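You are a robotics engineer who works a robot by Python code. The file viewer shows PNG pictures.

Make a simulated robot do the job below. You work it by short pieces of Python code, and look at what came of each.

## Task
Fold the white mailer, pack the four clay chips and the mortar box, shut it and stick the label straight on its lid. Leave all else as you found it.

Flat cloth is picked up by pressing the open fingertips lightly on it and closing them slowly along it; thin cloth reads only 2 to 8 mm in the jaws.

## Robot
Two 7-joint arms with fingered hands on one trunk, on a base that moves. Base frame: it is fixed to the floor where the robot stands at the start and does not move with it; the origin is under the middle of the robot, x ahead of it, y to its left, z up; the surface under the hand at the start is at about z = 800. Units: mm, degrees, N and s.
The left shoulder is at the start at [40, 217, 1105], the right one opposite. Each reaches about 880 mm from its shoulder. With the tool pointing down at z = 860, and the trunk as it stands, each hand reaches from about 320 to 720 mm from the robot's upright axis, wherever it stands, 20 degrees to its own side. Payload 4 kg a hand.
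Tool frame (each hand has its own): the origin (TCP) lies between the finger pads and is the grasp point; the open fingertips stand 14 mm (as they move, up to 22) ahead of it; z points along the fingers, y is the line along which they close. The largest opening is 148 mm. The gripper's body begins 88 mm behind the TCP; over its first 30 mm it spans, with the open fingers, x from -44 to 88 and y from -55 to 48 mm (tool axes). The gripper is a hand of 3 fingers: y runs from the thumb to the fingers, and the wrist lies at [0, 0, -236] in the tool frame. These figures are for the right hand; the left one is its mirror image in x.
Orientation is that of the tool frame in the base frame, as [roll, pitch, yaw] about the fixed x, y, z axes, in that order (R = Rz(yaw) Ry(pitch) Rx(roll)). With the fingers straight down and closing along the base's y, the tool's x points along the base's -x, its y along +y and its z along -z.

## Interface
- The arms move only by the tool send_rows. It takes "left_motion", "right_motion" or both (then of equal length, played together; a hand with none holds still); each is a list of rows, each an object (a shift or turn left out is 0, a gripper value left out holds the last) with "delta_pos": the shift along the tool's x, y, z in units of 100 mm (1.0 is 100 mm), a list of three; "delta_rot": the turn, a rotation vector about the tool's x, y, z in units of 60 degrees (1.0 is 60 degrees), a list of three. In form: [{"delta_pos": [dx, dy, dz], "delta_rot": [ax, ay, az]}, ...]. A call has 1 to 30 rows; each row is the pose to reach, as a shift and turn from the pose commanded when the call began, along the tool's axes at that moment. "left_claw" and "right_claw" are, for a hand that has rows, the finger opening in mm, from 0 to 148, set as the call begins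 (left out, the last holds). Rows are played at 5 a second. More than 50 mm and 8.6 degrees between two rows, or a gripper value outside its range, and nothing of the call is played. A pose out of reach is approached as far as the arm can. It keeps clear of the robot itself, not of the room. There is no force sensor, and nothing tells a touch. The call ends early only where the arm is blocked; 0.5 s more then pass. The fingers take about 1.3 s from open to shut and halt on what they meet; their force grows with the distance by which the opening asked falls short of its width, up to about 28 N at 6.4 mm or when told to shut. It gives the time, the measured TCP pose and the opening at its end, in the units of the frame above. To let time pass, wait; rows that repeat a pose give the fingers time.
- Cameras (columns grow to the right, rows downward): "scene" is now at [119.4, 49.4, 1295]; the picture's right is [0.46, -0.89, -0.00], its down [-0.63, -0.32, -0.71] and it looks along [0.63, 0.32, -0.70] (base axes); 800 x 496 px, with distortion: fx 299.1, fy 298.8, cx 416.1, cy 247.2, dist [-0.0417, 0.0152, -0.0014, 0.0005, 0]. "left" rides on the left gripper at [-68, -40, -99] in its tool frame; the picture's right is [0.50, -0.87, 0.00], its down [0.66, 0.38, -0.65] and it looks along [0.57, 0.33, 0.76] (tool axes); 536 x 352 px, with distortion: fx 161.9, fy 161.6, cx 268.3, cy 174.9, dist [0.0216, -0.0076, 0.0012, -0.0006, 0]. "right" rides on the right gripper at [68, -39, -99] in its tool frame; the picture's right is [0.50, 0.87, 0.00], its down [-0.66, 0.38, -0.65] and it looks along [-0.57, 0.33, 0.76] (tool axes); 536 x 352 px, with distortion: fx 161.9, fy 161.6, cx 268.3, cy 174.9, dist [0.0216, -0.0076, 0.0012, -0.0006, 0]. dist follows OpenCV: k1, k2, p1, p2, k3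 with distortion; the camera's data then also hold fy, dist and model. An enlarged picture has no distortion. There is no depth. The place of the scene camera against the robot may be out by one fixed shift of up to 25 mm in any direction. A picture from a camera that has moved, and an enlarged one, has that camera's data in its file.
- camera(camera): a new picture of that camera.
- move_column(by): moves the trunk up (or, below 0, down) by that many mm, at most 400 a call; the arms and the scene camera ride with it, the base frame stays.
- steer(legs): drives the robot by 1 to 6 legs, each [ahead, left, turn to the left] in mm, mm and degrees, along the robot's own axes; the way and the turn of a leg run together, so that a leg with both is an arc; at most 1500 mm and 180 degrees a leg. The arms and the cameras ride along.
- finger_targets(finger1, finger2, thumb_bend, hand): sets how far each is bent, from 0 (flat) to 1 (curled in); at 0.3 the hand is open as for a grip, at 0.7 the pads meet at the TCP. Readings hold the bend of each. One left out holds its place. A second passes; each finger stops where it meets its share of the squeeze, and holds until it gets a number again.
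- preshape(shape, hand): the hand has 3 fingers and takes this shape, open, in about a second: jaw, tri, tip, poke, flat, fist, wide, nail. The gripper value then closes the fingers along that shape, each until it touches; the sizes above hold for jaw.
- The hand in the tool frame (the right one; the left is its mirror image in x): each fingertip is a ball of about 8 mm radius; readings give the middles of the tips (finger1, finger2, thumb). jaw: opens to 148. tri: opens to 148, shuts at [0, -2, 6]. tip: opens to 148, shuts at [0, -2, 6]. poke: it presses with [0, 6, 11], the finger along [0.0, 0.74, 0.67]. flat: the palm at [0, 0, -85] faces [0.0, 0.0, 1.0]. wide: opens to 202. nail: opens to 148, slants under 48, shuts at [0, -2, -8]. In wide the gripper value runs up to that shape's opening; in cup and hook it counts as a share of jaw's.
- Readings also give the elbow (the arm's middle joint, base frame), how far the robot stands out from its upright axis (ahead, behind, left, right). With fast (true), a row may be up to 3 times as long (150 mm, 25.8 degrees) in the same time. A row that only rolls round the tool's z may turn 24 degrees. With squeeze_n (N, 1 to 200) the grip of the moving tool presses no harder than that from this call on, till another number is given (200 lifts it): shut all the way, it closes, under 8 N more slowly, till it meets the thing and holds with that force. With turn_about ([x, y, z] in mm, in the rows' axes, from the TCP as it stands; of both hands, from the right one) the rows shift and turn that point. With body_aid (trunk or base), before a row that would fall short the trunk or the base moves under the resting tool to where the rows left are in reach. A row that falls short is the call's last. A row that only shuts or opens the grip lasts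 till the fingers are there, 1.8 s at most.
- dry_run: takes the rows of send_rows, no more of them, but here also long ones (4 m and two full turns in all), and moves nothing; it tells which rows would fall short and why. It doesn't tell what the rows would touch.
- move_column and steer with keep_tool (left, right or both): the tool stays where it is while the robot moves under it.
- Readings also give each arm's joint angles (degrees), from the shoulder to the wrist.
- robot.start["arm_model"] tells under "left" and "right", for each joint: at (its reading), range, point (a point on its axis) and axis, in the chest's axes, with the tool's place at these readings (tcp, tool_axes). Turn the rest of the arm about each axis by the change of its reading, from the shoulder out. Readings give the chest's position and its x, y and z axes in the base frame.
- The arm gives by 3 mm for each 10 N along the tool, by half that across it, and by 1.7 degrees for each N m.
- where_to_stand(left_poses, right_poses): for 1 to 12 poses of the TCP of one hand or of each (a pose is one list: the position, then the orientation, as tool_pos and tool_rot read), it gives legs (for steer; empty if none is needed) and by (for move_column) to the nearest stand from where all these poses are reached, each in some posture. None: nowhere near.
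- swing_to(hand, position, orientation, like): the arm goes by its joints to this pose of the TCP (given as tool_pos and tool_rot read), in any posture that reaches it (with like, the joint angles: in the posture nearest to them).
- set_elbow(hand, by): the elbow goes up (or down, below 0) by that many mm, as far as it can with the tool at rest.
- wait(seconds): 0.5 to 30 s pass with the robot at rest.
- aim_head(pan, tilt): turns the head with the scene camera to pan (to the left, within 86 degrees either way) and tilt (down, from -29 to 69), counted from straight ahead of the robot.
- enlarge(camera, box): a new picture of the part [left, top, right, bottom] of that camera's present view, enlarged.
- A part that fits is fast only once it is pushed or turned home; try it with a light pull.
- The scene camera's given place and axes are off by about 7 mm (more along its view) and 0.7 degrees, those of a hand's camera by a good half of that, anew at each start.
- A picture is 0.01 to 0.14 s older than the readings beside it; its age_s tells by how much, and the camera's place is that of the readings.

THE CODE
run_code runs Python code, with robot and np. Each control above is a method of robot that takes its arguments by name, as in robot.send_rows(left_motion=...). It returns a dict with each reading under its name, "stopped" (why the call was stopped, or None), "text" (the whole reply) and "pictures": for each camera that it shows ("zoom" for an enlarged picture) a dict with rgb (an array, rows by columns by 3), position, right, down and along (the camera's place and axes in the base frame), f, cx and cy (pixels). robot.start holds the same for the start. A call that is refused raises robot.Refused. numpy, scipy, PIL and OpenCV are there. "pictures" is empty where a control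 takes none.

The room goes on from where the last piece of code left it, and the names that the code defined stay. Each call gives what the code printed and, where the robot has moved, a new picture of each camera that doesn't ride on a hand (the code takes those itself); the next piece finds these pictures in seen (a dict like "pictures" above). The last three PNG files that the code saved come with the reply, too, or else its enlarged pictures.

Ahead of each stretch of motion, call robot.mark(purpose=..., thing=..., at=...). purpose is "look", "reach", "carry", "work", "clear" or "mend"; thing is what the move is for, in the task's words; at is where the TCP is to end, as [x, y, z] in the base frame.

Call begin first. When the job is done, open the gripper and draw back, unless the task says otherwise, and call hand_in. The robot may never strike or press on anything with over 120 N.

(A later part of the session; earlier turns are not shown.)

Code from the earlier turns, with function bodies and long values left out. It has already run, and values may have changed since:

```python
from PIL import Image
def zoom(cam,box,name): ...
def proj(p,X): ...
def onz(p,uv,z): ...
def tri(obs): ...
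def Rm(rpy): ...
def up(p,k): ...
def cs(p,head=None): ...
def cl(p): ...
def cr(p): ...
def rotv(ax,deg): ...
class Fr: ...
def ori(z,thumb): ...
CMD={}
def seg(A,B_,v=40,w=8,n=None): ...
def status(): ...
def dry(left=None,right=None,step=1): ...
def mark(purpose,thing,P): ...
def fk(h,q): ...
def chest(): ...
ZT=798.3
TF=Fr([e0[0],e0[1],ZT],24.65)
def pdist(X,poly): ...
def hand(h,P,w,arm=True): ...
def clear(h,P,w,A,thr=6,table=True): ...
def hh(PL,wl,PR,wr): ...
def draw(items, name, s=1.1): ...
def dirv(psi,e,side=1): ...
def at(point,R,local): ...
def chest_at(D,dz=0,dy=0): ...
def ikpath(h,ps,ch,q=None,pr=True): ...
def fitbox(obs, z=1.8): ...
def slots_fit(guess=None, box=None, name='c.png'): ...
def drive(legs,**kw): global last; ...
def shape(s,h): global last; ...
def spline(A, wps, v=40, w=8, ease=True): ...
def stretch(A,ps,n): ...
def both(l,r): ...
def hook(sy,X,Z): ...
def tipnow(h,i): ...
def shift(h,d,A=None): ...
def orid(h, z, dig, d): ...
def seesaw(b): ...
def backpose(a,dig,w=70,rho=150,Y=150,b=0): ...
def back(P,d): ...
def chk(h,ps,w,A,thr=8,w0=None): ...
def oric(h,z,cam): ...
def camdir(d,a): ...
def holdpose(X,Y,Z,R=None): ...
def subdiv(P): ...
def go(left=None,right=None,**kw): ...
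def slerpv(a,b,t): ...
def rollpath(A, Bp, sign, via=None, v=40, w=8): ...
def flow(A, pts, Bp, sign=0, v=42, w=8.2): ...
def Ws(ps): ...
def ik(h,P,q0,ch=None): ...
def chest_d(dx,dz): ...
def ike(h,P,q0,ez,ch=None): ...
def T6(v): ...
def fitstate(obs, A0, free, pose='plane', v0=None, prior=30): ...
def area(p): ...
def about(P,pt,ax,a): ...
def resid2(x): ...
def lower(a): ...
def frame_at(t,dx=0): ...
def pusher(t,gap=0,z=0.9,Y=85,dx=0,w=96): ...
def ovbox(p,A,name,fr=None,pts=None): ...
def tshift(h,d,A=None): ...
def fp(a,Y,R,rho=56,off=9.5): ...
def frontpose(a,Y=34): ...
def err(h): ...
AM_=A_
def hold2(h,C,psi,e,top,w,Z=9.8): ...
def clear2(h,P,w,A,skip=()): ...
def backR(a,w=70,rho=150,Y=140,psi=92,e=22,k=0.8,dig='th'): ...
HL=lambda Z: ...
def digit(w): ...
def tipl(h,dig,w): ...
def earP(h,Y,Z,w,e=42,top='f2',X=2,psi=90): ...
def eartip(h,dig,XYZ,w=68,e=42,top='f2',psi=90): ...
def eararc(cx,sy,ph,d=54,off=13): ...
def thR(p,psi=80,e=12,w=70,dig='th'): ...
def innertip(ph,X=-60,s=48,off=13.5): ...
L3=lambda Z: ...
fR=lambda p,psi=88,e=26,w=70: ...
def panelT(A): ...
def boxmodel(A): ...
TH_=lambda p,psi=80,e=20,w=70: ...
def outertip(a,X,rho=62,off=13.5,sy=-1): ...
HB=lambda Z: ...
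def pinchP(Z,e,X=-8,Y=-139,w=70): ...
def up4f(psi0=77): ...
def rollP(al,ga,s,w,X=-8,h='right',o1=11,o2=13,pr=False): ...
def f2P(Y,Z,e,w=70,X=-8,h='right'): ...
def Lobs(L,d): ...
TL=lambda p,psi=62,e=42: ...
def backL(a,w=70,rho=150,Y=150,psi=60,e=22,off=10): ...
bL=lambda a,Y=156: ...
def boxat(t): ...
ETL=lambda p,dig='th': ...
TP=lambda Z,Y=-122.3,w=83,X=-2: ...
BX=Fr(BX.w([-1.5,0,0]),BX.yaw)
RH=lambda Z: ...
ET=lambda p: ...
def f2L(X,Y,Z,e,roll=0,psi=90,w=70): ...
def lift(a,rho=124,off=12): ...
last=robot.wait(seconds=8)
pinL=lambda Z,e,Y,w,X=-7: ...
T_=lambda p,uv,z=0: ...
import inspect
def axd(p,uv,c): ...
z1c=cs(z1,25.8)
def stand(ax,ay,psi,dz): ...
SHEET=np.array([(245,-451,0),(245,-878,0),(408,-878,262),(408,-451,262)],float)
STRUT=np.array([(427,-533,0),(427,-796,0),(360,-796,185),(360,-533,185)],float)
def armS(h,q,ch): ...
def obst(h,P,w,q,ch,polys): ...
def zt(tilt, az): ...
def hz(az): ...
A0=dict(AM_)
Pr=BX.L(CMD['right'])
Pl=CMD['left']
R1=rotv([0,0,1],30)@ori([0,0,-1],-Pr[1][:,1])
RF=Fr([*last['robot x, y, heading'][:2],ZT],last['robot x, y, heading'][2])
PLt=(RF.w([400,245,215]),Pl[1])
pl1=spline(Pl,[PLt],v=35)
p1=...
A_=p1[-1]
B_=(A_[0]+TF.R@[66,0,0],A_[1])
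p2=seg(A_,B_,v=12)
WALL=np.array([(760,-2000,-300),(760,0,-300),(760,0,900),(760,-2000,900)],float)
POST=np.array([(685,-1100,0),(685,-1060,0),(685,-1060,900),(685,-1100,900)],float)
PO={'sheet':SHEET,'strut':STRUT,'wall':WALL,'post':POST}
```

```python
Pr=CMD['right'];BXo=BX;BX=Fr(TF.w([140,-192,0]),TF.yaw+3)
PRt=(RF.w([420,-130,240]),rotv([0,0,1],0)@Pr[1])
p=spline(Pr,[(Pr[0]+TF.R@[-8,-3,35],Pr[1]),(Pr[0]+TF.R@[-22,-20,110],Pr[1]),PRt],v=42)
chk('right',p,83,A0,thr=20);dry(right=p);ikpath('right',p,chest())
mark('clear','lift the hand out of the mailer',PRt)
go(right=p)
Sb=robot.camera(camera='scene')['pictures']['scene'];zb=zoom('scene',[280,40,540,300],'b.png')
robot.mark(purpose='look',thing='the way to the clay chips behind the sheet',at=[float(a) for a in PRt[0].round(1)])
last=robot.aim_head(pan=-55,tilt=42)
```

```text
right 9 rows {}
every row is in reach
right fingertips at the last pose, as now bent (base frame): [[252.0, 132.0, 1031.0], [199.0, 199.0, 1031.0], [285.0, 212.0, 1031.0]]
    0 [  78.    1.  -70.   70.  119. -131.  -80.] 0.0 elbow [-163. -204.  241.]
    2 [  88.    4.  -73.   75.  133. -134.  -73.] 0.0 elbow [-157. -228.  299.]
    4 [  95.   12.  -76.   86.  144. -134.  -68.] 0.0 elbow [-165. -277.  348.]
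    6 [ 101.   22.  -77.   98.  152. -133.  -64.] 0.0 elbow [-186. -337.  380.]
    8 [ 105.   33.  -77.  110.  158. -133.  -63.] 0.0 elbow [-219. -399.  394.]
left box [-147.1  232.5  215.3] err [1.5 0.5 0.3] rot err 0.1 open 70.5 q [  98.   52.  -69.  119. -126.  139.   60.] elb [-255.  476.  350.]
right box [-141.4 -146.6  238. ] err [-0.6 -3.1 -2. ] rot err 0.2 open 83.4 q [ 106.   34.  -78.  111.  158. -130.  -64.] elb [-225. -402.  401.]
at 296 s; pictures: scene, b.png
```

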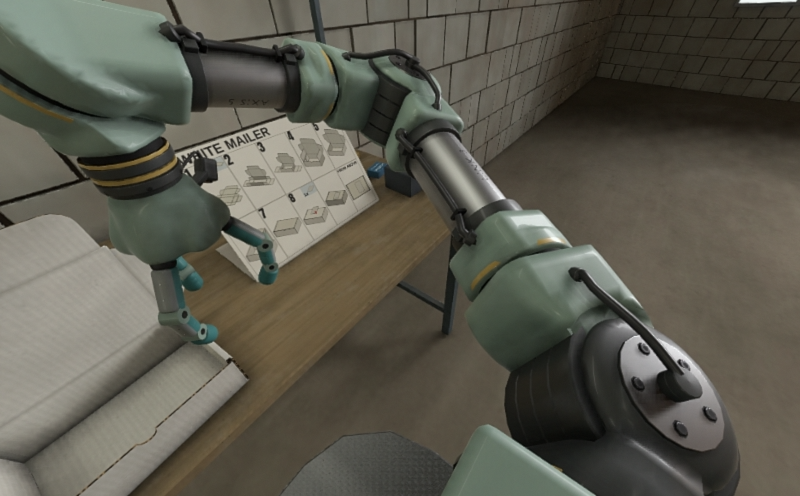

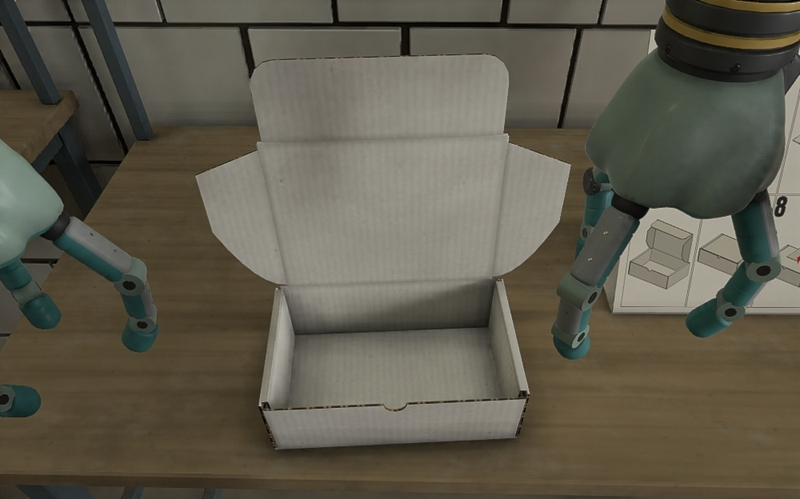

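```python
Sw=seen['scene'];print('wall',[T_(Sw,uv,-798) for uv in [(485,165),(540,123),(598,78)]])
bm=boxmodel(A0);print({k:v.round().tolist() for k,v in bm.items() if k in('F','lid','dL','tuck','sL')})
zbc=cs(zb)
for nm,uv,z in (('FL bottom',(276,449),0),('FR bottom',(517,437),0),('floor BL',(295,336),3),('floor BR',(489,327),3),('notch',(396,403),72),('hinge L',(277,285),73),('hinge R',(502,279),73)): print(nm,TF.l(onz(zbc,np.array(uv),ZT+z)[0]).round(1))
def arc_legs(a,b,n=1):
    # a,b: (x,y,heading) in one frame -> n equal legs of one arc
    th=np.radians(b[2]-a[2]);d=Rm([0,0,-a[2]])[:2,:2]@(np.array(b[:2])-a[:2])
    V=np.eye(2) if abs(th)<1e-6 else np.array([[np.sin(th),-(1-np.cos(th))],[1-np.cos(th),np.sin(th)]])/th
    u=np.linalg.solve(V,d);return [[float(u[0]/n),float(u[1]/n),float((b[2]-a[2])/n)]]*n
def arc_pts(a,legs,m=10):
    x=np.array(a,float);o=[x.copy()]
    for l in legs:
        for i in range(m):
            h=x[2]+l[2]/m/2;x[:2]+=Rm([0,0,h])[:2,:2]@np.array(l[:2])/m;x[2]+=l[2]/m;o.append(x.copy())
    return np.array(o)
def here():
    b=last['robot x, y, heading'];p=TF.l([b[0],b[1],ZT]);return np.array([p[0],p[1],b[2]-TF.yaw])
print(here());legs=arc_legs(here(),(220,-1490,118),2);print(legs)
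WALL[:,0]=750
for x in arc_pts(here(),legs,6):
    ch=stand(*x,chest()[0][2]-1103.1);o={}
    for h in ('left','right'):
        q=np.array(last[h+'_joint angles']);a,b,_=fk(h,q);P=(ch[0]+ch[1]@a,ch[1]@b);oo,J=obst(h,P,80,q,ch,{**PO,'lid':TF.l(BX.w(bm['tuck']))});o[h]=min((v[1],k) for k,v in oo.items())
    print(x.round(),'corner',round(np.hypot(max(0,-x[0]),max(0,-1103-x[1]))),o)
```

```text
wall [array([  675., -2780.,  -798.]), array([  634., -4207.,  -798.]), array([  561., -7206.,  -798.])]
{'F': [[-81.0, -122.0, 1.0], [-86.0, -122.0, 74.0], [-86.0, 122.0, 74.0], [-81.0, 122.0, 1.0]], 'lid': [[86.0, -115.0, 74.0], [92.0, -115.0, 234.0], [92.0, 115.0, 234.0], [86.0, 115.0, 74.0]], 'tuck': [[92.0, -111.0, 234.0], [94.0, -111.0, 285.0], [94.0, -105.0, 298.0], [94.0, -92.0, 303.0], [94.0, 92.0, 303.0], [94.0, 105.0, 298.0], [94.0, 111.0, 285.0], [92.0, 111.0, 234.0]], 'dL': [[86.0, 115.0, 76.0], [87.0, 128.0, 79.0], [87.0, 143.0, 89.0], [88.0, 160.0, 109.0], [89.0, 179.0, 145.0], [91.0, 179.0, 206.0], [92.0, 115.0, 228.0]], 'sL': [[-78.0, 126.0, 74.0], [78.0, 126.0, 74.0], [78.0, 119.0, 74.0], [-78.0, 119.0, 74.0]]}
FL bottom [ 34.3 -63.2   0. ]
FR bottom [  54.8 -313.5    0. ]
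floor BL [194.2 -59.1   3. ]
floor BR [ 214.6 -293.7    3. ]
notch [  41.3 -188.7   72. ]
hinge L [204.7 -48.8  73. ]
hinge R [ 220.4 -301.3   73. ]
[-415.56 -221.11    1.15]
[[-462.18571248164204, -712.5302274069096, 58.425], [-462.18571248164204, -712.5302274069096, 58.425]]
[-416. -221.    1.] corner 416 {'left': (230, 'lid'), 'right': (167, 'lid')}
[-480. -347.   11.] corner 480 {'left': (325, 'lid'), 'right': (229, 'lid')}
[-522. -482.   21.] corner 522 {'left': (422, 'lid'), 'right': (289, 'lid')}
[-540. -623.   30.] corner 540 {'left': (503, 'lid'), 'right': (348, 'lid')}
[-534. -764.   40.] corner 534 {'left': (569, 'lid'), 'right': (373, 'sheet')}
[-505. -903.   50.] corner 505 {'left': (631, 'lid'), 'right': (343, 'sheet')}
[ -453. -1034.    60.] corner 453 {'left': (684, 'sheet'), 'right': (311, 'sheet')}
[ -379. -1155.    69.] corner 382 {'left': (686, 'sheet'), 'right': (277, 'sheet')}
[ -285. -1261.    79.] corner 326 {'left': (669, 'sheet'), 'right': (242, 'sheet')}
[ -175. -1351.    89.] corner 303 {'left': (637, 'sheet'), 'right': (206, 'sheet')}
[  -52. -1420.    99.] corner 321 {'left': (605, 'sheet'), 'right': (172, 'sheet')}
[   81. -1467.   108.] corner 364 {'left': (577, 'sheet'), 'right': (144, 'sheet')}
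[  221. -1492.   118.] corner 389 {'left': (554, 'sheet'), 'right': (125, 'sheet')}
at 296 s; pictures: none, as the robot has not moved
```

```python
WALL[:,0]=730
BX=Fr(TF.w([125,-182,0]),TF.yaw+4.7)
legs=arc_legs(here(),(200,-1515,120),2)
pts=arc_pts(here(),legs,20);print(min(np.hypot(max(0,-x[0]),max(0,-1103-x[1])) for x in pts))
F1=Fr(TF.w([200,-1515,0]),TF.yaw+120)
mark('reach','the clay chips behind the sheet',F1.w(RF.l(CMD['right'][0])))
drive(legs);status()
```

```text
333.599882029679
t 305.5 robot [  190.5 -1522.      0. ] 119.75
left box [ -436.  -1080.7   216.3] err [-0.1  1.5  1.3] rot err 0.0 open 70.5 q [  98.   52.  -69.  119. -126.  139.   60.] elb [ -606. -1286.   347.]
right box [-101.1 -903.6  239. ] err [ 3.5  1.7 -1. ] rot err 0.3 open 83.4 q [ 106.   34.  -78.  111.  158. -130.  -64.] elb [ 164. -860.  400.]
at 305 s; pictures: scene
```

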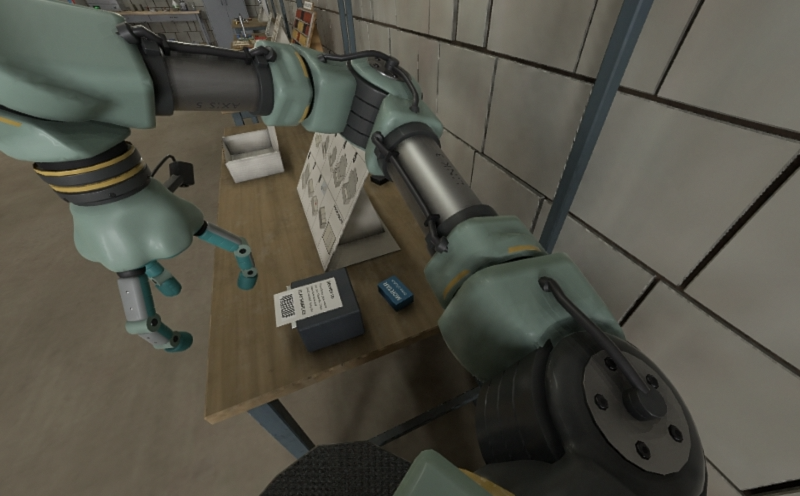

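```python
Se=seen['scene'];zD=zoom('scene',[260,240,440,355],'a.png');zC2=zoom('scene',[320,150,480,270],'b.png')
Le=robot.camera(camera='left')['pictures']['left'];Re=robot.camera(camera='right')['pictures']['right']
Image.fromarray(np.vstack([up(Le,2)['rgb'],up(Re,2)['rgb']])).save('c.png')
print(TF.l(np.array(Se['position'])).round(),proj(Se,TF.w([[520,-510,10],[520,-650,10],[520,-800,10],[520,-950,10],[620,-650,10],[620,-950,10]])).round())
```

```text
[  223. -1402.   500.] [[384. 170.]
 [399. 190.]
 [420. 216.]
 [447. 249.]
 [428. 183.]
 [482. 238.]]
at 305 s; pictures: a.png, b.png, c.png
```

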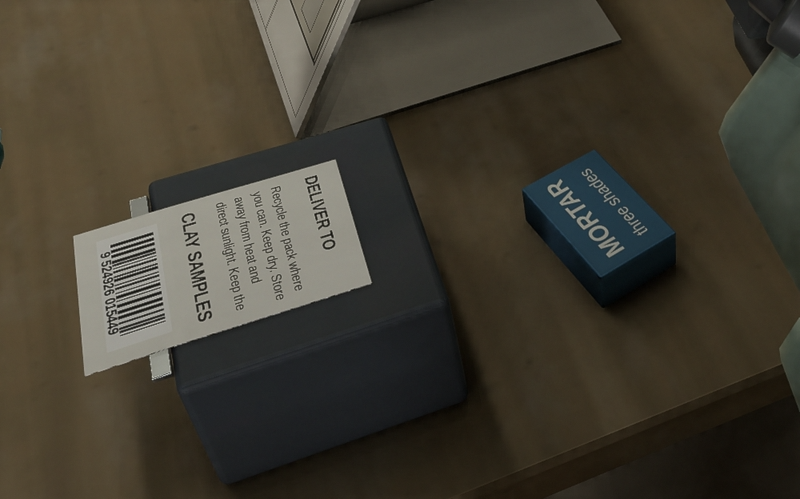

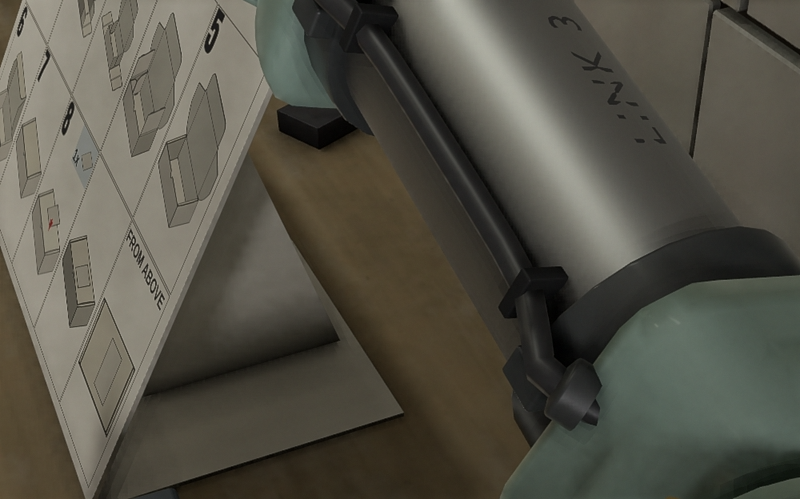

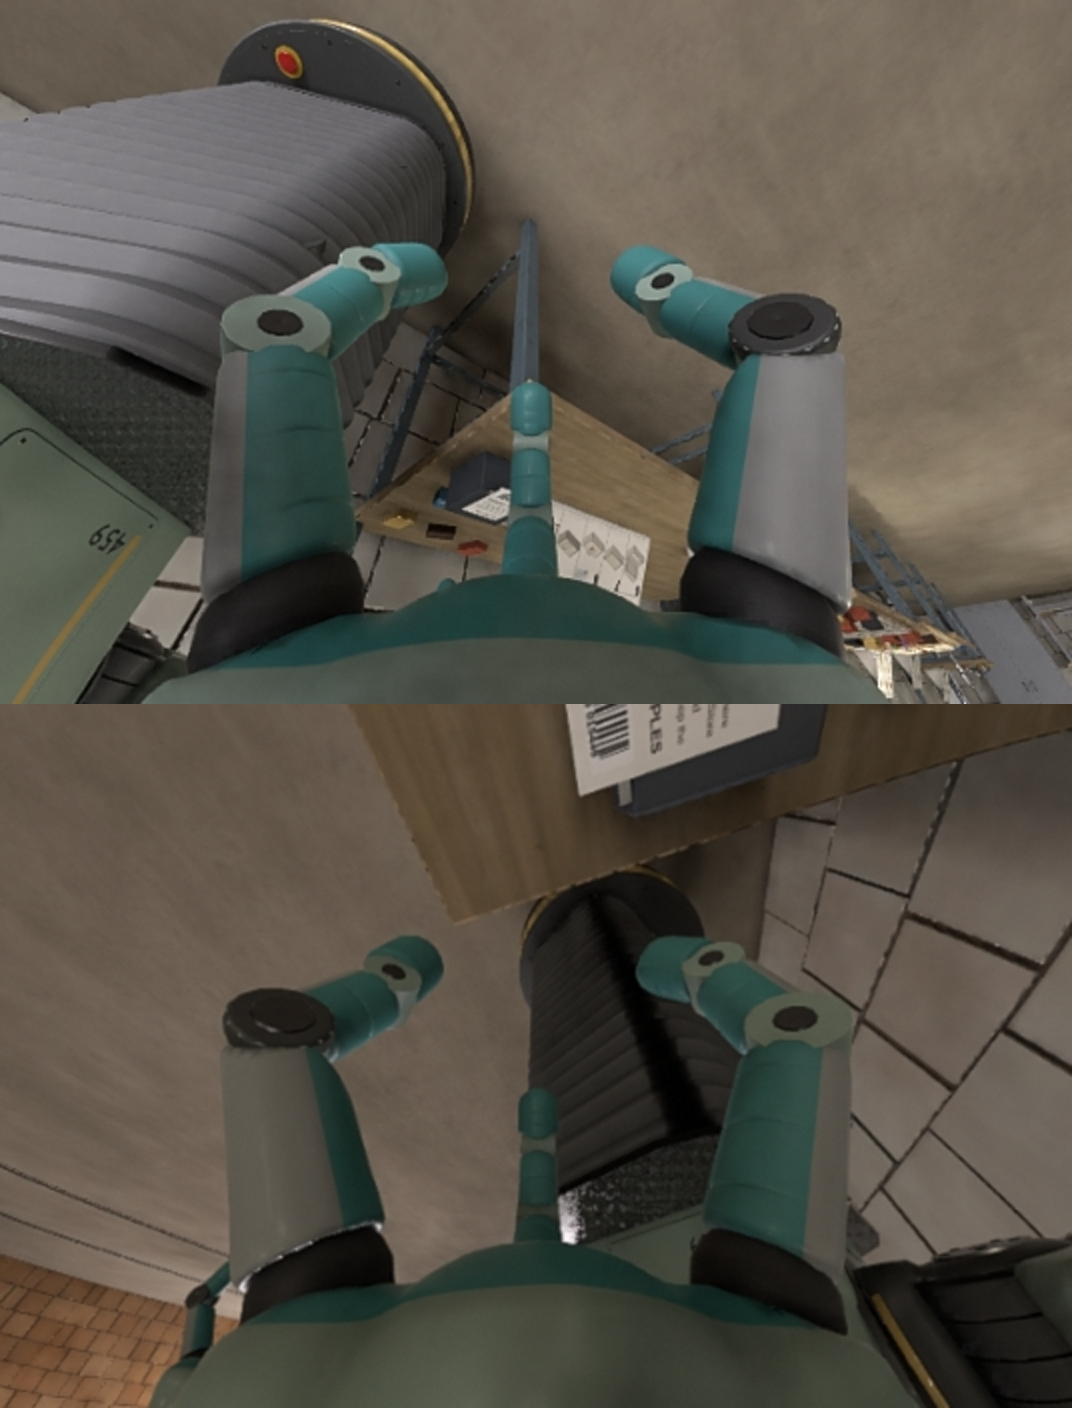

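```python
zl=zoom('left',[175,220,270,290],'a.png');Image.fromarray(up(zl,2)['rgb']).save('a.png');print(zl['rgb'].shape,TF.l(np.array(zl['position'])).round())
for nm,uv in (('yellow',(398,520)),('brown',(441,530)),('red',(472,547)),('mortar',(441,494))): print(nm,T_(cl(Le),np.array(uv)/2,10))
for z in (25,30,35): print(z,[T_(zD,uv,z)[:2].tolist() for uv in [(523,189),(596,150),(676,232),(603,277)]])
print([T_(zD,uv,0)[:2].tolist() for uv in [(526,221),(605,307),(675,265)]])
print('plate corner',T_(zD,(621,42)),'sheet corner',T_(zD,(298,137)),'table edge',T_(zD,(465,497)),T_(zD,(780,366)))
```

```text
(351, 536, 3) [ -283. -1351.   314.]
yellow [  561. -1035.    10.]
brown [ 552. -922.   10.]
red [ 610. -787.   10.]
mortar [  370. -1032.    10.]
25 [[326.0, -997.0], [368.0, -989.0], [383.0, -1053.0], [341.0, -1063.0]]
30 [[325.0, -1002.0], [367.0, -993.0], [381.0, -1057.0], [340.0, -1066.0]]
35 [[324.0, -1006.0], [365.0, -997.0], [379.0, -1060.0], [339.0, -1070.0]]
[[326.0, -997.0], [342.0, -1061.0], [382.0, -1053.0]]
plate corner [ 421. -895.    0.] sheet corner [ 235. -891.    0.] table edge [  253. -1125.     0.] [  402. -1124.     0.]
at 305 s; pictures: a.png
```

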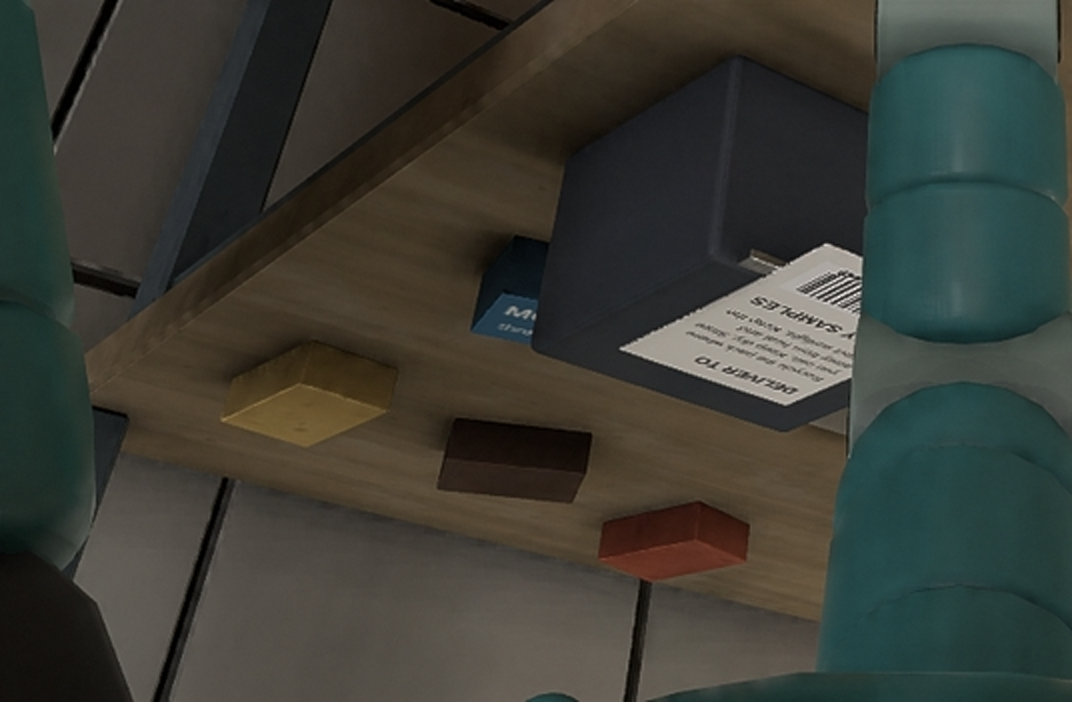

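```python
zlc=cl(zl)
def rect(p,uvs,z,k=1):
    Q=np.array([TF.l(onz(p,(np.array(u)+.5)/k-.5,ZT+z)[0])[:2] for u in uvs]);e1=(Q[1]-Q[0]+Q[2]-Q[3])/2;e2=(Q[3]-Q[0]+Q[2]-Q[1])/2
    print('  c',Q.mean(0).round(1),'len',np.linalg.norm(e1).round(1),np.linalg.norm(e2).round(1),'dir',np.degrees(np.arctan2(e1[1],e1[0])).round(1),np.degrees(np.arctan2(e2[1],e2[0])).round(1));return Q
for nm,top,bot in (('yellow',[(222,420),(303,385),(390,410),(305,447)],[(232,378),(313,341),(397,369)]),('brown',[(447,457),(585,472),(574,502),(438,488)],[(455,419),(592,433)]),('red',[(598,558),(694,538),(746,560),(651,581)],[(602,523),(700,502),(749,524)])):
    print(nm);Q=rect(zlc,top,20,2);print('  top',Q.round().tolist(),'bot',[T_(zlc,np.array(u)/2)[:2].tolist() for u in bot])
print('table end (left cam)',[T_(zlc,np.array(u)/2)[:2].tolist() for u in [(88,392),(350,200),(632,2)]])
Sec=cs(Se)
print('table end (scene, corr)',T_(cs(zD),(465,497)),T_(cs(zD),(780,366)),'sheet',T_(cs(zD),(298,137)),T_(cs(zD),(621,42)),'corner',T_(Sec,(206,418)))
print('right cam corner',T_(cr(Re),(456/2,(922-704)/2)),T_(cr(Re),(1070/2,(733-704)/2)))
print('foot (left cam)',T_(cl(Le),(528/2,220/2),-798),T_(cl(Le),(437/2,302/2),-798))
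zz=zoom('scene',[240,330,520,480],'a.png');zz2=zoom('left',[170,95,330,215],'b.png')
```

```text
[ -2.99 -11.5    6.49  -0.53   0.27   0.16   0.46   2.66   6.1    0.27   0.99   2.85  -0.09  -0.23  -0.11  -0.64   1.5   -0.94   0.26  -0.19   0.43] (p, kind, head, c)
yellow
  c [  549.1 -1035.8] len 68.4 44.9 dir 172.9 85.2
  top [[580.0, -1063.0], [515.0, -1054.0], [516.0, -1010.0], [586.0, -1017.0]] bot [[584.0, -1063.0], [517.0, -1054.0], [521.0, -1008.0]]
brown
  c [ 559.8 -918.1] len 68.7 46.2 dir 113.9 24.7
  top [[552.0, -959.0], [525.0, -897.0], [567.0, -877.0], [595.0, -940.0]] bot [[560.0, -956.0], [530.0, -893.0]]
red
  c [ 611.2 -784.7] len 68.3 46.6 dir 163.6 73.2
  top [[636.0, -817.0], [573.0, -797.0], [584.0, -753.0], [652.0, -772.0]] bot [[645.0, -813.0], [579.0, -791.0], [590.0, -749.0]]
table end (left cam) [[648.0, -1108.0], [376.0, -1108.0], [176.0, -1105.0]]
table end (scene, corr) [  254. -1101.     0.] [  406. -1100.     0.] sheet [ 234. -859.    0.] [ 425. -861.    0.] corner [   -9. -1101.     0.]
right cam corner [    6. -1103.     0.] [  515. -1107.     0.]
foot (left cam) [   49. -1085.  -798.] [  550. -1142.  -798.]
at 305 s; pictures: a.png, b.png
```

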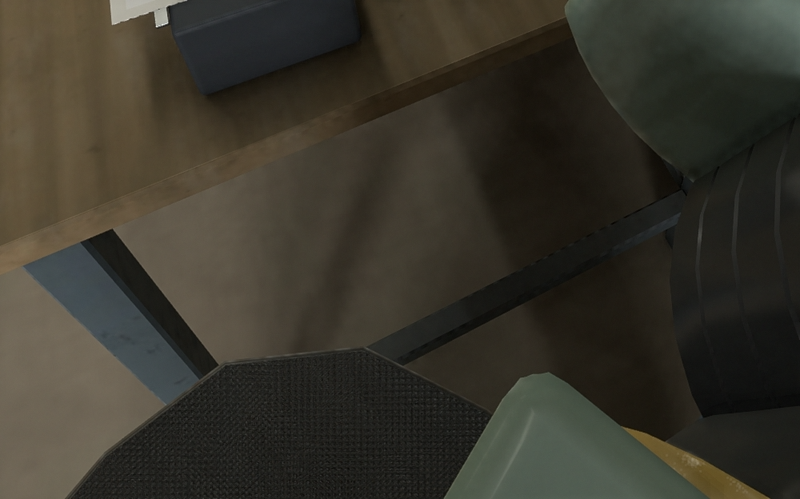

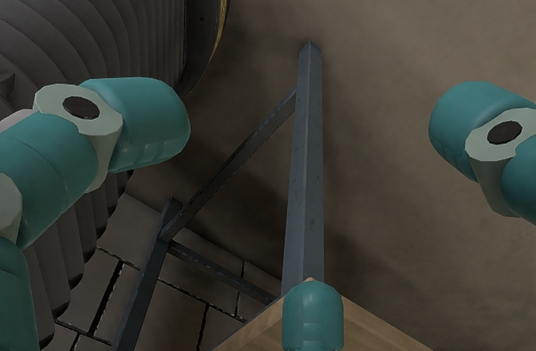

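```python
q=np.array(last['right_joint angles'])
for q4 in (2,11,20,30,40,50):
    q[3]=q4;J=fk('right',q)[2];print(q4,np.linalg.norm(J[5]-J[1]).round(1),end='; ')
print()
# dark chip from the stored views
for z in (16,18,20): print(z);rect(z1c,[(437,327),(530,297),(674,396),(578,428)],z,2)
print([T_(z1c,np.array(uv)/2,0)[:2].tolist() for uv in [(416,367),(555,468),(645,437)]])
print('from the end',[T_(cs(zC2),uv,0)[:2].tolist() for uv in [(277,131),(320,149),(357,130)]],[T_(cs(zC2),uv,18)[:2].tolist() for uv in [(277,110),(320,128)]])
for st in [(410,-1382,155,0),(420,-1382,162,0),(420,-1382,162,-40)]:
    ch=stand(*st);print(st,'shoulder',TF.l(ch[0]+ch[1]@[35,-218,0]).round())
    for tilt in (0,3,5):
      for th in (25,205):
        P=TF.W((np.array([520,-510,18.]),ori(zt(tilt,-90),hz(th))))
        q,e=ik('right',P,[62,79,-63,35,116,-94,-72 if th==25 else 100],ch);o,J=obst('right',P,80,q,ch,PO)
        print('  ',tilt,th,q.round(),round(e,1),'elb',J[3].round(),{k:v[1] for k,v in o.items()},o['sheet'][0])
```

```text
2 644.0; 11 645.9; 20 643.9; 30 637.1; 40 625.6; 50 609.3; 
16
  c [ 526.  -512.2] len 48.2 68.9 dir -64.9 -155.2
18
  c [ 523.2 -510. ] len 48.0 68.6 dir -64.9 -155.2
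20
  c [ 520.3 -507.8] len 47.8 68.3 dir -64.9 -155.2
[[543.0, -474.0], [482.0, -504.0], [501.0, -545.0]]
from the end [[465.0, -493.0], [488.0, -536.0], [526.0, -519.0]] [[467.0, -492.0], [489.0, -535.0]]
(410, -1382, 155, 0) shoulder [  467. -1170.   305.]
   0 25 [  70.   73.  -61.   11.  109. -101.  -82.] 12.0 elb [ 496. -806.  276.] {'sheet': 23, 'strut': 66, 'wall': 119, 'post': 147} upper
   0 205 [  70.   73.  -60.   11.  109. -101.   98.] 12.1 elb [ 496. -806.  276.] {'sheet': 23, 'strut': 39, 'wall': 145, 'post': 147} upper
   3 25 [  70.   73.  -60.   11.  108. -100.  -83.] 4.0 elb [ 497. -806.  276.] {'sheet': 24, 'strut': 66, 'wall': 119, 'post': 147} upper
   3 205 [  70.   73.  -59.   11.  108. -100.   97.] 4.1 elb [ 497. -806.  276.] {'sheet': 24, 'strut': 38, 'wall': 145, 'post': 147} upper
   5 25 [ 66.  77. -63.  20. 114. -97. -79.] 0.0 elb [ 521. -809.  274.] {'sheet': 41, 'strut': 67, 'wall': 119, 'post': 138} upper
   5 205 [ 66.  77. -63.  19. 114. -97. 101.] 0.0 elb [ 520. -809.  274.] {'sheet': 41, 'strut': 38, 'wall': 139, 'post': 138} upper
(420, -1382, 162, 0) shoulder [  451. -1165.   305.]
   0 25 [  59.   82.  -62.   11.  123. -100.  -84.] 9.5 elb [ 489. -802.  276.] {'sheet': 14, 'strut': 66, 'wall': 119, 'post': 161} upper
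   0 205 [  60.   82.  -64.   11.  124. -100.   96.] 9.6 elb [ 489. -802.  276.] {'sheet': 13, 'strut': 39, 'wall': 145, 'post': 161} upper
   3 25 [ 58.  82. -61.  11. 122. -98. -85.] 1.6 elb [ 490. -802.  276.] {'sheet': 14, 'strut': 66, 'wall': 119, 'post': 160} upper
   3 205 [ 58.  82. -62.  11. 122. -98.  95.] 1.7 elb [ 490. -802.  276.] {'sheet': 14, 'strut': 38, 'wall': 145, 'post': 160} upper
   5 25 [ 51.  89. -71.  26. 133. -90. -80.] 0.0 elb [ 529. -808.  289.] {'sheet': 46, 'strut': 67, 'wall': 119, 'post': 145} upper
   5 205 [ 51.  89. -71.  26. 133. -90. 100.] 0.0 elb [ 529. -807.  289.] {'sheet': 45, 'strut': 38, 'wall': 134, 'post': 146} upper
(420, -1382, 162, -40) shoulder [  451. -1165.   265.]
   0 25 [  71.   82.  -53.   11.  106. -108.  -81.] 8.3 elb [ 489. -801.  259.] {'sheet': 10, 'strut': 66, 'wall': 119, 'post': 161} upper
   0 205 [  71.   82.  -53.   11.  106. -108.   99.] 8.3 elb [ 489. -801.  259.] {'sheet': 10, 'strut': 39, 'wall': 145, 'post': 161} upper
   3 25 [  73.   83.  -62.   11.  111. -106.  -82.] 0.3 elb [ 491. -801.  258.] {'sheet': 12, 'strut': 66, 'wall': 119, 'post': 160} upper
   3 205 [  73.   83.  -61.   11.  111. -106.   98.] 0.4 elb [ 491. -801.  258.] {'sheet': 11, 'strut': 38, 'wall': 145, 'post': 160} upper
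   5 25 [ 59.  91. -66.  29. 125. -99. -75.] 0.0 elb [ 538. -809.  264.] {'sheet': 48, 'strut': 67, 'wall': 119, 'post': 142} upper
   5 205 [ 59.  91. -66.  29. 125. -99. 105.] 0.0 elb [ 538. -809.  264.] {'sheet': 48, 'strut': 38, 'wall': 127, 'post': 142} upper
at 305 s; pictures: none, as the robot has not moved
```

```python
DISP=np.array([(170,-1060,105),(290,-1060,105),(290,-940,105),(170,-940,105)],float)
PO={'sheet':SHEET,'strut':STRUT,'wall':WALL,'post':POST,'disp':DISP}
def sim(h,ps,ch,w=120,q=None,every=2,polys=None):
    q=np.array(last[h+'_joint angles']) if q is None else q;best={};em=0
    for i,P in enumerate(ps):
        q,e=ik(h,P,q,ch);o,J=obst(h,P,w,q,ch,polys or PO);em=max(em,e)
        for k,v in o.items():
            if k not in best or v[1]<best[k][1]: best[k]=(*v,i)
        if every and (i%every==0 or i==len(ps)-1): print('  ',i,TF.l(P[0]).round(),q.round(),round(e,1),'elb',J[3].round())
    print(h,len(ps),'maxerr',round(em,1),best);return q
def simdrive(legs,m=6,w=100,polys=None):
    best={}
    for x in arc_pts(here(),legs,m):
        ch=stand(*x,chest()[0][2]-1103.1)
        for h in ('left','right'):
            q=np.array(last[h+'_joint angles']);a,b,_=fk(h,q);P=(ch[0]+ch[1]@a,ch[1]@b);oo,J=obst(h,P,w,q,ch,polys or PO)
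            for k,v in oo.items():
                if (h,k) not in best or v[1]<best[h,k][1]: best[h,k]=v
        d=round(np.hypot(max(0,-x[0]),max(0,-1103-x[1])));best['table']=('',min(d,best.get('table',('',999))[1]))
    print({k:v for k,v in best.items() if v[1]<150 or k=='table'})
def ride(P,a,b):
    Fa=Fr(TF.w([a[0],a[1],0]),TF.yaw+a[2]);Fb=Fr(TF.w([b[0],b[1],0]),TF.yaw+b[2]);return Fb.W(Fa.L(P))
def TP_(x,y,z,th,tilt=0,az=-95): return TF.W((np.array([x,y,z],float),ori(zt(tilt,az),hz(th))))
Fs=(410,-1382,155);legs=arc_legs(here(),Fs,1);print(legs);simdrive(legs)
P0=ride(CMD['right'],here(),Fs);print(TF.l(P0[0]).round())
def toDark(P0): return spline(P0,[TP_(215,-830,325,150),TP_(420,-690,350,130,4),TP_(535,-630,290,118,8),TP_(532,-548,120,115,5)],v=45)
p=toDark(P0);q=sim('right',p+seg(p[-1],TP_(529,-529,18,115,3),v=35),stand(*Fs,0))
```

```text
[[-67.75973000945929, -255.69712240898295, 35.25]]
{('right', 'sheet'): ('upper', 104), ('right', 'disp'): ('f1T', 125), 'table': ('', 279)}
[   84. -1087.   240.]
   0 [  102. -1049.   256.] [ 108.   39.  -80.  109.  161. -133.  -66.] 0.0 elb [ 294. -863.  407.]
   2 [ 139. -973.  285.] [ 121.   49.  -92.  106.  164. -132.  -77.] 0.0 elb [ 372. -842.  438.]
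   4 [ 179. -896.  309.] [ 142.   55. -120.  100.  164. -125.  -96.] 0.0 elb [ 447. -849.  481.]
   6 [ 221. -820.  327.] [ 160.   53. -147.   91.  164. -118. -114.] 1.6 elb [ 493. -870.  514.]
   8 [ 287. -762.  340.] [ 166.   62. -147.   87.  164. -134. -105.] 5.8 elb [ 539. -855.  478.]
   10 [ 365. -719.  348.] [ 170.   68. -147.   80.  164. -149.  -99.] 28.4 elb [ 562. -847.  449.]
   12 [ 444. -678.  347.] [ 170.   70. -147.   62.  164. -161. -102.] 47.7 elb [ 565. -844.  441.]
   14 [ 519. -645.  310.] [ 170.   73. -147.   43.  158. -164. -114.] 53.4 elb [ 570. -839.  424.]
   16 [ 547. -599.  242.] [ 170.   87. -131.   50.  137. -164. -114.] 26.5 elb [ 596. -830.  344.]
   18 [ 544. -563.  160.] [ 153.   96. -119.   57.  118. -142. -129.] 0.0 elb [ 613. -835.  290.]
   20 [ 531. -542.   86.] [ 143.   92. -135.   47.  118. -111. -148.] 0.0 elb [ 600. -829.  300.]
   22 [ 529. -529.   18.] [ 111.   82. -143.   33.  143.  -87. -169.] 0.0 elb [ 554. -814.  307.]
right 23 maxerr 53.4 {'sheet': ('fore3', 63, 22), 'strut': ('f2T', 55, 22), 'wall': ('upper', 51, 17), 'post': ('upper', 93, 17), 'disp': ('f1T', 137, 0)}
at 305 s; pictures: none, as the robot has not moved
```

```python
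zDc=cs(zD)
print('disp bottom',[T_(zDc,uv,0)[:2].tolist() for uv in [(228,484),(467,402)]], 'left cam',[T_(zlc,np.array(u)/2,0)[:2].tolist() for u in [(738,56),(570,155)]])
for nm,a,b in (('front top',(178,392),(722,262)),('back top',(443,298),(531,350)),('back far top',(385,115),(790,432)),('label back near',(371,283),(620,349)),('label back far',(336,160),(787,406)),('label front near',(85,376),(828,244)),('mortar top',(603,277),(472,331))):
    X,r=tri([(zDc,np.array(a)),(zlc,np.array(b)/2)]);print(nm,TF.l(X).round(1),np.round(r,1))
print('mortar');rect(zDc,[(523,189),(596,150),(676,232),(603,277)],25);print([T_(zDc,uv,0)[:2].tolist() for uv in [(526,221),(605,307),(675,265)]])
rect(zD,[(523,189),(596,150),(676,232),(603,277)],25)
print('post',T_(zlc,(92/2,407/2)),T_(zlc,(127/2,414/2)),'back edge',T_(zlc,(230/2,478/2)),T_(zlc,(815/2,618/2)))
print('wall/floor',T_(cr(Re),(765/2,(900-704)/2),-798),T_(cr(Re),(757/2,(990-704)/2),-798),T_(cr(Re),(775/2,(820-704)/2),-798))
```

```text
disp bottom [[163.0, -1053.0], [268.0, -1057.0]] left cam [[180.0, -1056.0], [284.0, -1061.0]]
front top [  162.5 -1062.6    83.2] [1. 1.]
back top [  267.1 -1066.4    83.2] [4.2 4.2]
back far top [ 273.  -950.3   80.9] [2.8 2.8]
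label back near [  242.4 -1046.5    84.2] [3.2 3.2]
label back far [ 245.3 -972.4   84.2] [2.8 2.8]
label front near [  131.7 -1042.7    83.3] [2.8 2.8]
mortar top [  337.8 -1058.5    51.9] [2.1 2.1]
mortar
  c [ 357.9 -997.5] len 43.9 69.0 dir 13.1 -76.9
[[328.0, -968.0], [345.0, -1035.0], [386.0, -1026.0]]
  c [  354.6 -1025.4] len 42.6 66.6 dir 12.5 -77.0
post [  666. -1098.     0.] [  663. -1082.     0.] back edge [  716. -1003.     0.] [ 711. -608.    0.]
wall/floor [  733. -1541.  -798.] [  752. -1894.  -798.] [  729. -1317.  -798.]
at 305 s; pictures: none, as the robot has not moved
```

```python
WALL[:,0]=728;POST=np.array([(660,-1100,0),(660,-1065,0),(660,-1065,900),(660,-1100,900)],float)
DISP=np.array([(165,-1062,84),(280,-1062,84),(280,-945,84),(165,-945,84)],float)
PO={'sheet':SHEET,'strut':STRUT,'wall':WALL,'post':POST,'disp':DISP}
IT={'yellow':((549,-1036),84),'brown':((560,-918),24),'red':((611,-785),73),'mortar':((358,-1008),13),'dark':((521,-509),115)}
def gp(name,z,flip=0,tilt=0,az=-95,off=21):
    c,th=IT[name];th=th+180*flip;return TP_(*(np.array(c)-off*hz(th)[:2]),z,th,tilt,az)
q00=np.array(last['right_joint angles'])
for st in [(190,-1522,120),(89,-1429,120),(110,-1420,125),(130,-1410,130),(90,-1400,115)]:
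    ch=stand(*st,0);print(st,'shoulder',TF.l(ch[0]+ch[1]@[35,-218,0]).round())
    P0=ride(CMD['right'],here(),st);q=q00
    seq=[gp('yellow',110),gp('yellow',18),gp('yellow',80),gp('mortar',80),gp('mortar',43),gp('mortar',100),gp('brown',80),gp('brown',18),gp('red',80),gp('red',18)]
    ps=[];A_=P0
    for P in seq: ps+=seg(A_,P,v=45);A_=P
    q=sim('right',ps,ch,w=100,every=0)
```

```text
(190, -1522, 120) shoulder [  358. -1381.   305.]
right 44 maxerr 0.0 {'sheet': ('f2p', 52, 29), 'strut': ('f2m', 101, 36), 'wall': ('upper', -44, 10), 'post': ('fore1', -38, 35), 'disp': ('f2p', 1, 25)}
(89, -1429, 120) shoulder [  257. -1288.   305.]
right 46 maxerr 0.0 {'sheet': ('f2p', 52, 31), 'strut': ('f2m', 101, 38), 'wall': ('cam', 19, 43), 'post': ('fore1', 1, 38), 'disp': ('f2p', 1, 27)}
(110, -1420, 125) shoulder [  265. -1265.   305.]
right 47 maxerr 10.4 {'sheet': ('f2p', 52, 32), 'strut': ('f2m', 101, 39), 'wall': ('cam', 19, 44), 'post': ('upper', 1, 8), 'disp': ('f2p', 1, 28)}
(130, -1410, 130) shoulder [  271. -1242.   305.]
right 47 maxerr 26.9 {'sheet': ('upper', 49, 4), 'strut': ('f2m', 101, 39), 'wall': ('cam', 19, 44), 'post': ('upper', -6, 9), 'disp': ('f2p', 1, 28)}
(90, -1400, 115) shoulder [  270. -1274.   305.]
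right 46 maxerr 0.0 {'sheet': ('f2p', 52, 31), 'strut': ('f2m', 101, 38), 'wall': ('cam', 19, 43), 'post': ('fore1', -12, 38), 'disp': ('f2p', 1, 27)}
at 305 s; pictures: none, as the robot has not moved
```

```python
for st,dz,ez in [((89,-1429,120),0,None),((30,-1400,118),0,None),((20,-1390,122),0,None),((60,-1400,122),0,None),((60,-1400,122),80,None),((60,-1400,122),0,480),((100,-1420,122),0,500)]:
    ch=stand(*st,dz);print(st,dz,ez,'shoulder',TF.l(ch[0]+ch[1]@[35,-218,0]).round())
    P0=ride(CMD['right'],here(),st);P0=(P0[0]+[0,0,dz],P0[1]);q=q00
    for i,P in enumerate([gp('yellow',110),gp('yellow',18),gp('mortar',43),gp('brown',80),gp('brown',18),gp('red',80),gp('red',18)]):
        for Q in seg(P0,P,v=45): q,e=ik('right',Q,q,ch)
        if i==0 and ez: q,e=ike('right',P,q,ez,ch)
        P0=P;o,J=obst('right',P,70,q,ch,PO)
        if i in (1,2,4,6): print('   ',i,q.round(),round(e,1),'elb',J[3].round(),{k:v[1] for k,v in o.items() if v[1]<70})
```

```text
(89, -1429, 120) 0 None shoulder [  257. -1288.   305.]
    1 [ 124.  135. -105.  121.  130. -143. -102.] 0.0 elb [  594. -1318.   165.] {'post': 35}
    2 [ 111.  101. -115.  140.  120. -110.    3.] 0.0 elb [  589. -1135.   279.] {'post': 17, 'disp': 3}
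    4 [ 126.  114. -117.  100.  119. -122.  -53.] 0.0 elb [  601. -1197.   220.] {'wall': 64, 'post': 8}
    6 [ 126.   89. -140.   56.  127.  -95. -139.] 0.0 elb [  556. -1076.   302.] {'wall': 19, 'post': 35}
(30, -1400, 118) 0 None shoulder [  203. -1265.   305.]
    1 [ 131.  139. -100.  114.  142. -164.  -99.] 0.0 elb [  523. -1308.   133.] {'post': 35}
    2 [ 118.  112. -115.  140.  126. -122.   -3.] 0.0 elb [  554. -1185.   240.] {'disp': 3}
    4 [ 138.  120. -117.   95.  122. -139.  -56.] 0.0 elb [  539. -1195.   177.] {'post': 51}
    6 [ 131.   89. -147.   48.  130.  -94. -149.] 0.0 elb [  508. -1063.   302.] {'wall': 19}
(20, -1390, 122) 0 None shoulder [  183. -1243.   305.]
    1 [ 127.  144.  -94.  113.  142. -164. -104.] 0.0 elb [  500. -1305.   133.] {'post': 35}
    2 [ 110.  122. -107.  142.  127. -123.   -7.] 0.0 elb [  540. -1201.   238.] {'disp': 3}
    4 [ 131.  126. -107.   96.  122. -141.  -58.] 0.0 elb [  521. -1193.   173.] {'post': 63}
    6 [ 166.  107. -135.   49.  101. -126. -139.] 0.0 elb [  484. -1055.   217.] {'wall': 19}
(60, -1400, 122) 0 None shoulder [  223. -1253.   305.]
    1 [ 128.  144.  -97.  120.  144. -164.  -95.] 0.0 elb [  541. -1308.   132.] {'post': 35}
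    2 [ 116.  114. -114.  144.  127. -123.    3.] 0.8 elb [  571. -1161.   239.] {'post': 45, 'disp': 3}
    4 [ 135.  125. -111.  101.  125. -144.  -48.] 0.0 elb [  556. -1191.   165.] {'post': 40}
    6 [ 170.  110. -137.   59.  104. -133. -127.] 0.0 elb [  518. -1065.   197.] {'wall': 19}
(60, -1400, 122) 80 None shoulder [  223. -1253.   385.]
    1 [ 125.  147. -111.  115.  109. -127. -126.] 0.0 elb [  534. -1333.   210.] {'post': 35}
    2 [ 121.  117. -136.  140.  103. -109.   -7.] 0.0 elb [  568. -1171.   293.] {'post': 54, 'disp': 3}
    4 [ 132.  127. -123.   97.  106. -118.  -66.] 0.0 elb [  555. -1205.   238.] {'post': 41}
    6 [ 170.  113. -147.   53.   96. -114. -140.] 0.3 elb [  511. -1069.   255.] {'wall': 19}
(60, -1400, 122) 0 480 shoulder [  223. -1253.   305.]
    1 [  58.  135.  -99.  120.  111.  -60. -145.] 0.0 elb [  568. -1276.   426.] {'post': 35}
    2 [ 36. 116. -62. 144. 103. -70. -16.] 0.8 elb [  548. -1129.   421.] {'post': 53, 'disp': 3}
    4 [ 52. 117. -85. 101. 121. -69. -82.] 0.0 elb [  568. -1168.   393.] {'post': 31}
    6 [  58.   97.  -78.   59.  130.  -89. -145.] 0.0 elb [  539. -1069.   319.] {'wall': 19, 'post': 51}
(100, -1420, 122) 0 500 shoulder [  263. -1273.   305.]
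    1 [  48.  130.  -93.  125.  108.  -53. -136.] 0.0 elb [  600. -1252.   447.] {'wall': 65, 'post': 35}
    2 [ 23. 109. -45. 143. 105. -76.  -6.] 0.0 elb [  572. -1102.   402.] {'post': 25, 'disp': 3}
    4 [ 43. 114. -76. 104. 120. -67. -75.] 0.0 elb [  597. -1157.   401.] {'wall': 68, 'post': 8}
    6 [  48.   95.  -66.   63.  128.  -90. -137.] 0.0 elb [  571. -1075.   317.] {'wall': 19, 'post': 22}
at 305 s; pictures: none, as the robot has not moved
```

```python
N1=(45,-1465,118);ch=stand(*N1,0);print('shoulder',TF.l(ch[0]+ch[1]@[35,-218,0]).round())
legs=arc_legs(here(),N1,1);print(legs);simdrive(legs)
P0=ride(CMD['right'],here(),N1);Py=gp('yellow',105)
def simswing(h,qa,qb,ch,w=100,polys=None):
    best={};tr=[]
    for t in np.linspace(0,1,21):
        q=qa+(qb-qa)*t;a,b,_=fk(h,q);P=(ch[0]+ch[1]@a,ch[1]@b);o,J=obst(h,P,w,q,ch,polys or PO);tr.append(TF.l(P[0]).round().tolist())
        for k,v in o.items():
            if k not in best or v[1]<best[k][1]: best[k]=(*v,round(t,2))
    print('swing',tr[::4],best)
print('rows:');q=sim('right',spline(P0,[TP_(380,-1080,200,105),Py],v=45),ch,w=108,every=3)
for ez in (300,380):
    qy,e=ike('right',Py,[70,100,-80,110,120,-90,-100],ez,ch);print(ez,qy.round(),e);simswing('right',q00,qy,ch)
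    seq=[gp('yellow',18),gp('yellow',80),gp('mortar',80),gp('mortar',43),gp('mortar',100),TP_(576,-888,110,88)]
    ps=[];A_=Py
    for P in seq: ps+=seg(A_,P,v=45);A_=P
    sim('right',ps,ch,w=50,q=qy,every=4)
```

```text
shoulder [  218. -1330.   305.]
[[120.19308663504076, 99.86565650145727, -1.75]]
{('right', 'sheet'): ('upper', 148), ('right', 'disp'): ('f1T', 146), 'table': ('', 362)}
rows:
   0 [    6. -1043.   240.] [ 107.   39.  -79.  117.  159. -129.  -62.] 0.0 elb [ 268. -980.  401.]
   3 [  136. -1066.   233.] [ 118.   61.  -86.  133.  164. -126.  -63.] 0.0 elb [  405. -1030.   402.]
   6 [  267. -1078.   219.] [ 170.   81. -141.  139.  164. -129.  -72.] 15.1 elb [  516. -1130.   379.]
   9 [  398. -1080.   196.] [ 166.   88. -147.  136.  164. -150.  -56.] 104.6 elb [  524. -1131.   329.]
   12 [  512. -1065.   131.] [ 109.  121.  -85.  115.  152. -150.  -94.] 0.0 elb [  580. -1311.   255.]
   13 [  547. -1057.   105.] [ 116.  122.  -91.  109.  146. -152.  -98.] 0.0 elb [  576. -1312.   230.]
right 14 maxerr 104.6 {'sheet': ('thp', 124, 9), 'strut': ('thm', 210, 9), 'wall': ('cam', 82, 13), 'post': ('cam', 35, 13), 'disp': ('thT', 114, 7)}
300 [  92.  123.  -84.  109.  133. -122. -118.] 6.281840733101666e-05
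swing [[-32.0, -1037.0, 244.0], [59.0, -965.0, 223.0], [174.0, -925.0, 192.0], [303.0, -925.0, 158.0], [432.0, -969.0, 127.0], [547.0, -1057.0, 105.0]] {'sheet': ('cam', -14, np.float64(0.65)), 'strut': ('thp', 66, np.float64(0.65)), 'wall': ('upper', 81, np.float64(1.0)), 'post': ('cam', 35, np.float64(1.0)), 'disp': ('f2T', 55, np.float64(0.65))}
   0 [  547. -1057.    61.] [  99.  124.  -94.  109.  125. -116. -122.] 0.0 elb [  583. -1333.   276.]
   4 [  524. -1052.    80.] [  93.  122.  -89.  113.  128. -115. -109.] 0.0 elb [  584. -1324.   296.]
   8 [  431. -1032.    80.] [  83.  113.  -84.  123.  126. -107.  -62.] 0.0 elb [  579. -1269.   322.]
   12 [  338. -1013.    80.] [  76.  100.  -76.  129.  126. -108.  -11.] 0.0 elb [  555. -1188.   321.]
   16 [  361. -1000.   101.] [  78.  102.  -74.  125.  131. -113.  -22.] 0.0 elb [  559. -1198.   323.]
   20 [ 457. -950.  105.] [  84.  103.  -79.  104.  131. -117.  -73.] 0.0 elb [  563. -1208.   316.]
   24 [ 552. -900.  109.] [  90.   98.  -83.   76.  129. -121. -123.] 0.0 elb [  551. -1178.   309.]
   25 [ 576. -888.  110.] [  92.   96.  -83.   67.  128. -121. -137.] 0.0 elb [  544. -1163.   309.]
right 26 maxerr 0.0 {'sheet': ('wrist', 46, 20), 'strut': ('f2p', 135, 20), 'wall': ('cam', 56, 25), 'post': ('cam', 35, 0), 'disp': ('f2p', 6, 13)}
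380 [  68.  125.  -78.  109.  129.  -97. -132.] 7.365246030200116e-05
swing [[-32.0, -1037.0, 244.0], [50.0, -980.0, 197.0], [156.0, -948.0, 147.0], [281.0, -949.0, 106.0], [416.0, -986.0, 87.0], [547.0, -1057.0, 105.0]] {'sheet': ('cam', -17, np.float64(0.6)), 'strut': ('cam', 63, np.float64(0.55)), 'wall': ('cam', 82, np.float64(1.0)), 'post': ('cam', 35, np.float64(1.0)), 'disp': ('f2T', 13, np.float64(0.65))}
   0 [  547. -1057.    61.] [  72.  123.  -86.  109.  122.  -91. -134.] 0.0 elb [  580. -1327.   361.]
   4 [  524. -1052.    80.] [  67.  123.  -80.  113.  125.  -91. -122.] 0.0 elb [  577. -1319.   378.]
   8 [  431. -1032.    80.] [ 54. 116. -68. 123. 122. -87. -72.] 0.0 elb [  567. -1264.   393.]
   12 [  338. -1013.    80.] [ 43. 104. -50. 129. 123. -95. -18.] 0.0 elb [  550. -1188.   366.]
   16 [  361. -1000.   101.] [ 45. 106. -49. 125. 127. -97. -31.] 0.0 elb [  553. -1200.   376.]
   20 [ 457. -950.  105.] [  53.  106.  -58.  104.  130. -101.  -82.] 0.0 elb [  559. -1210.   365.]
   24 [ 552. -900.  109.] [  59.  100.  -60.   76.  131. -111. -129.] 0.0 elb [  550. -1180.   337.]
   25 [ 576. -888.  110.] [  61.   97.  -59.   67.  130. -115. -140.] 0.0 elb [  544. -1165.   327.]
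right 26 maxerr 0.0 {'sheet': ('wrist', 46, 20), 'strut': ('f2p', 135, 20), 'wall': ('cam', 56, 25), 'post': ('fore1', 34, 25), 'disp': ('f2p', 6, 13)}
at 305 s; pictures: none, as the robot has not moved
```

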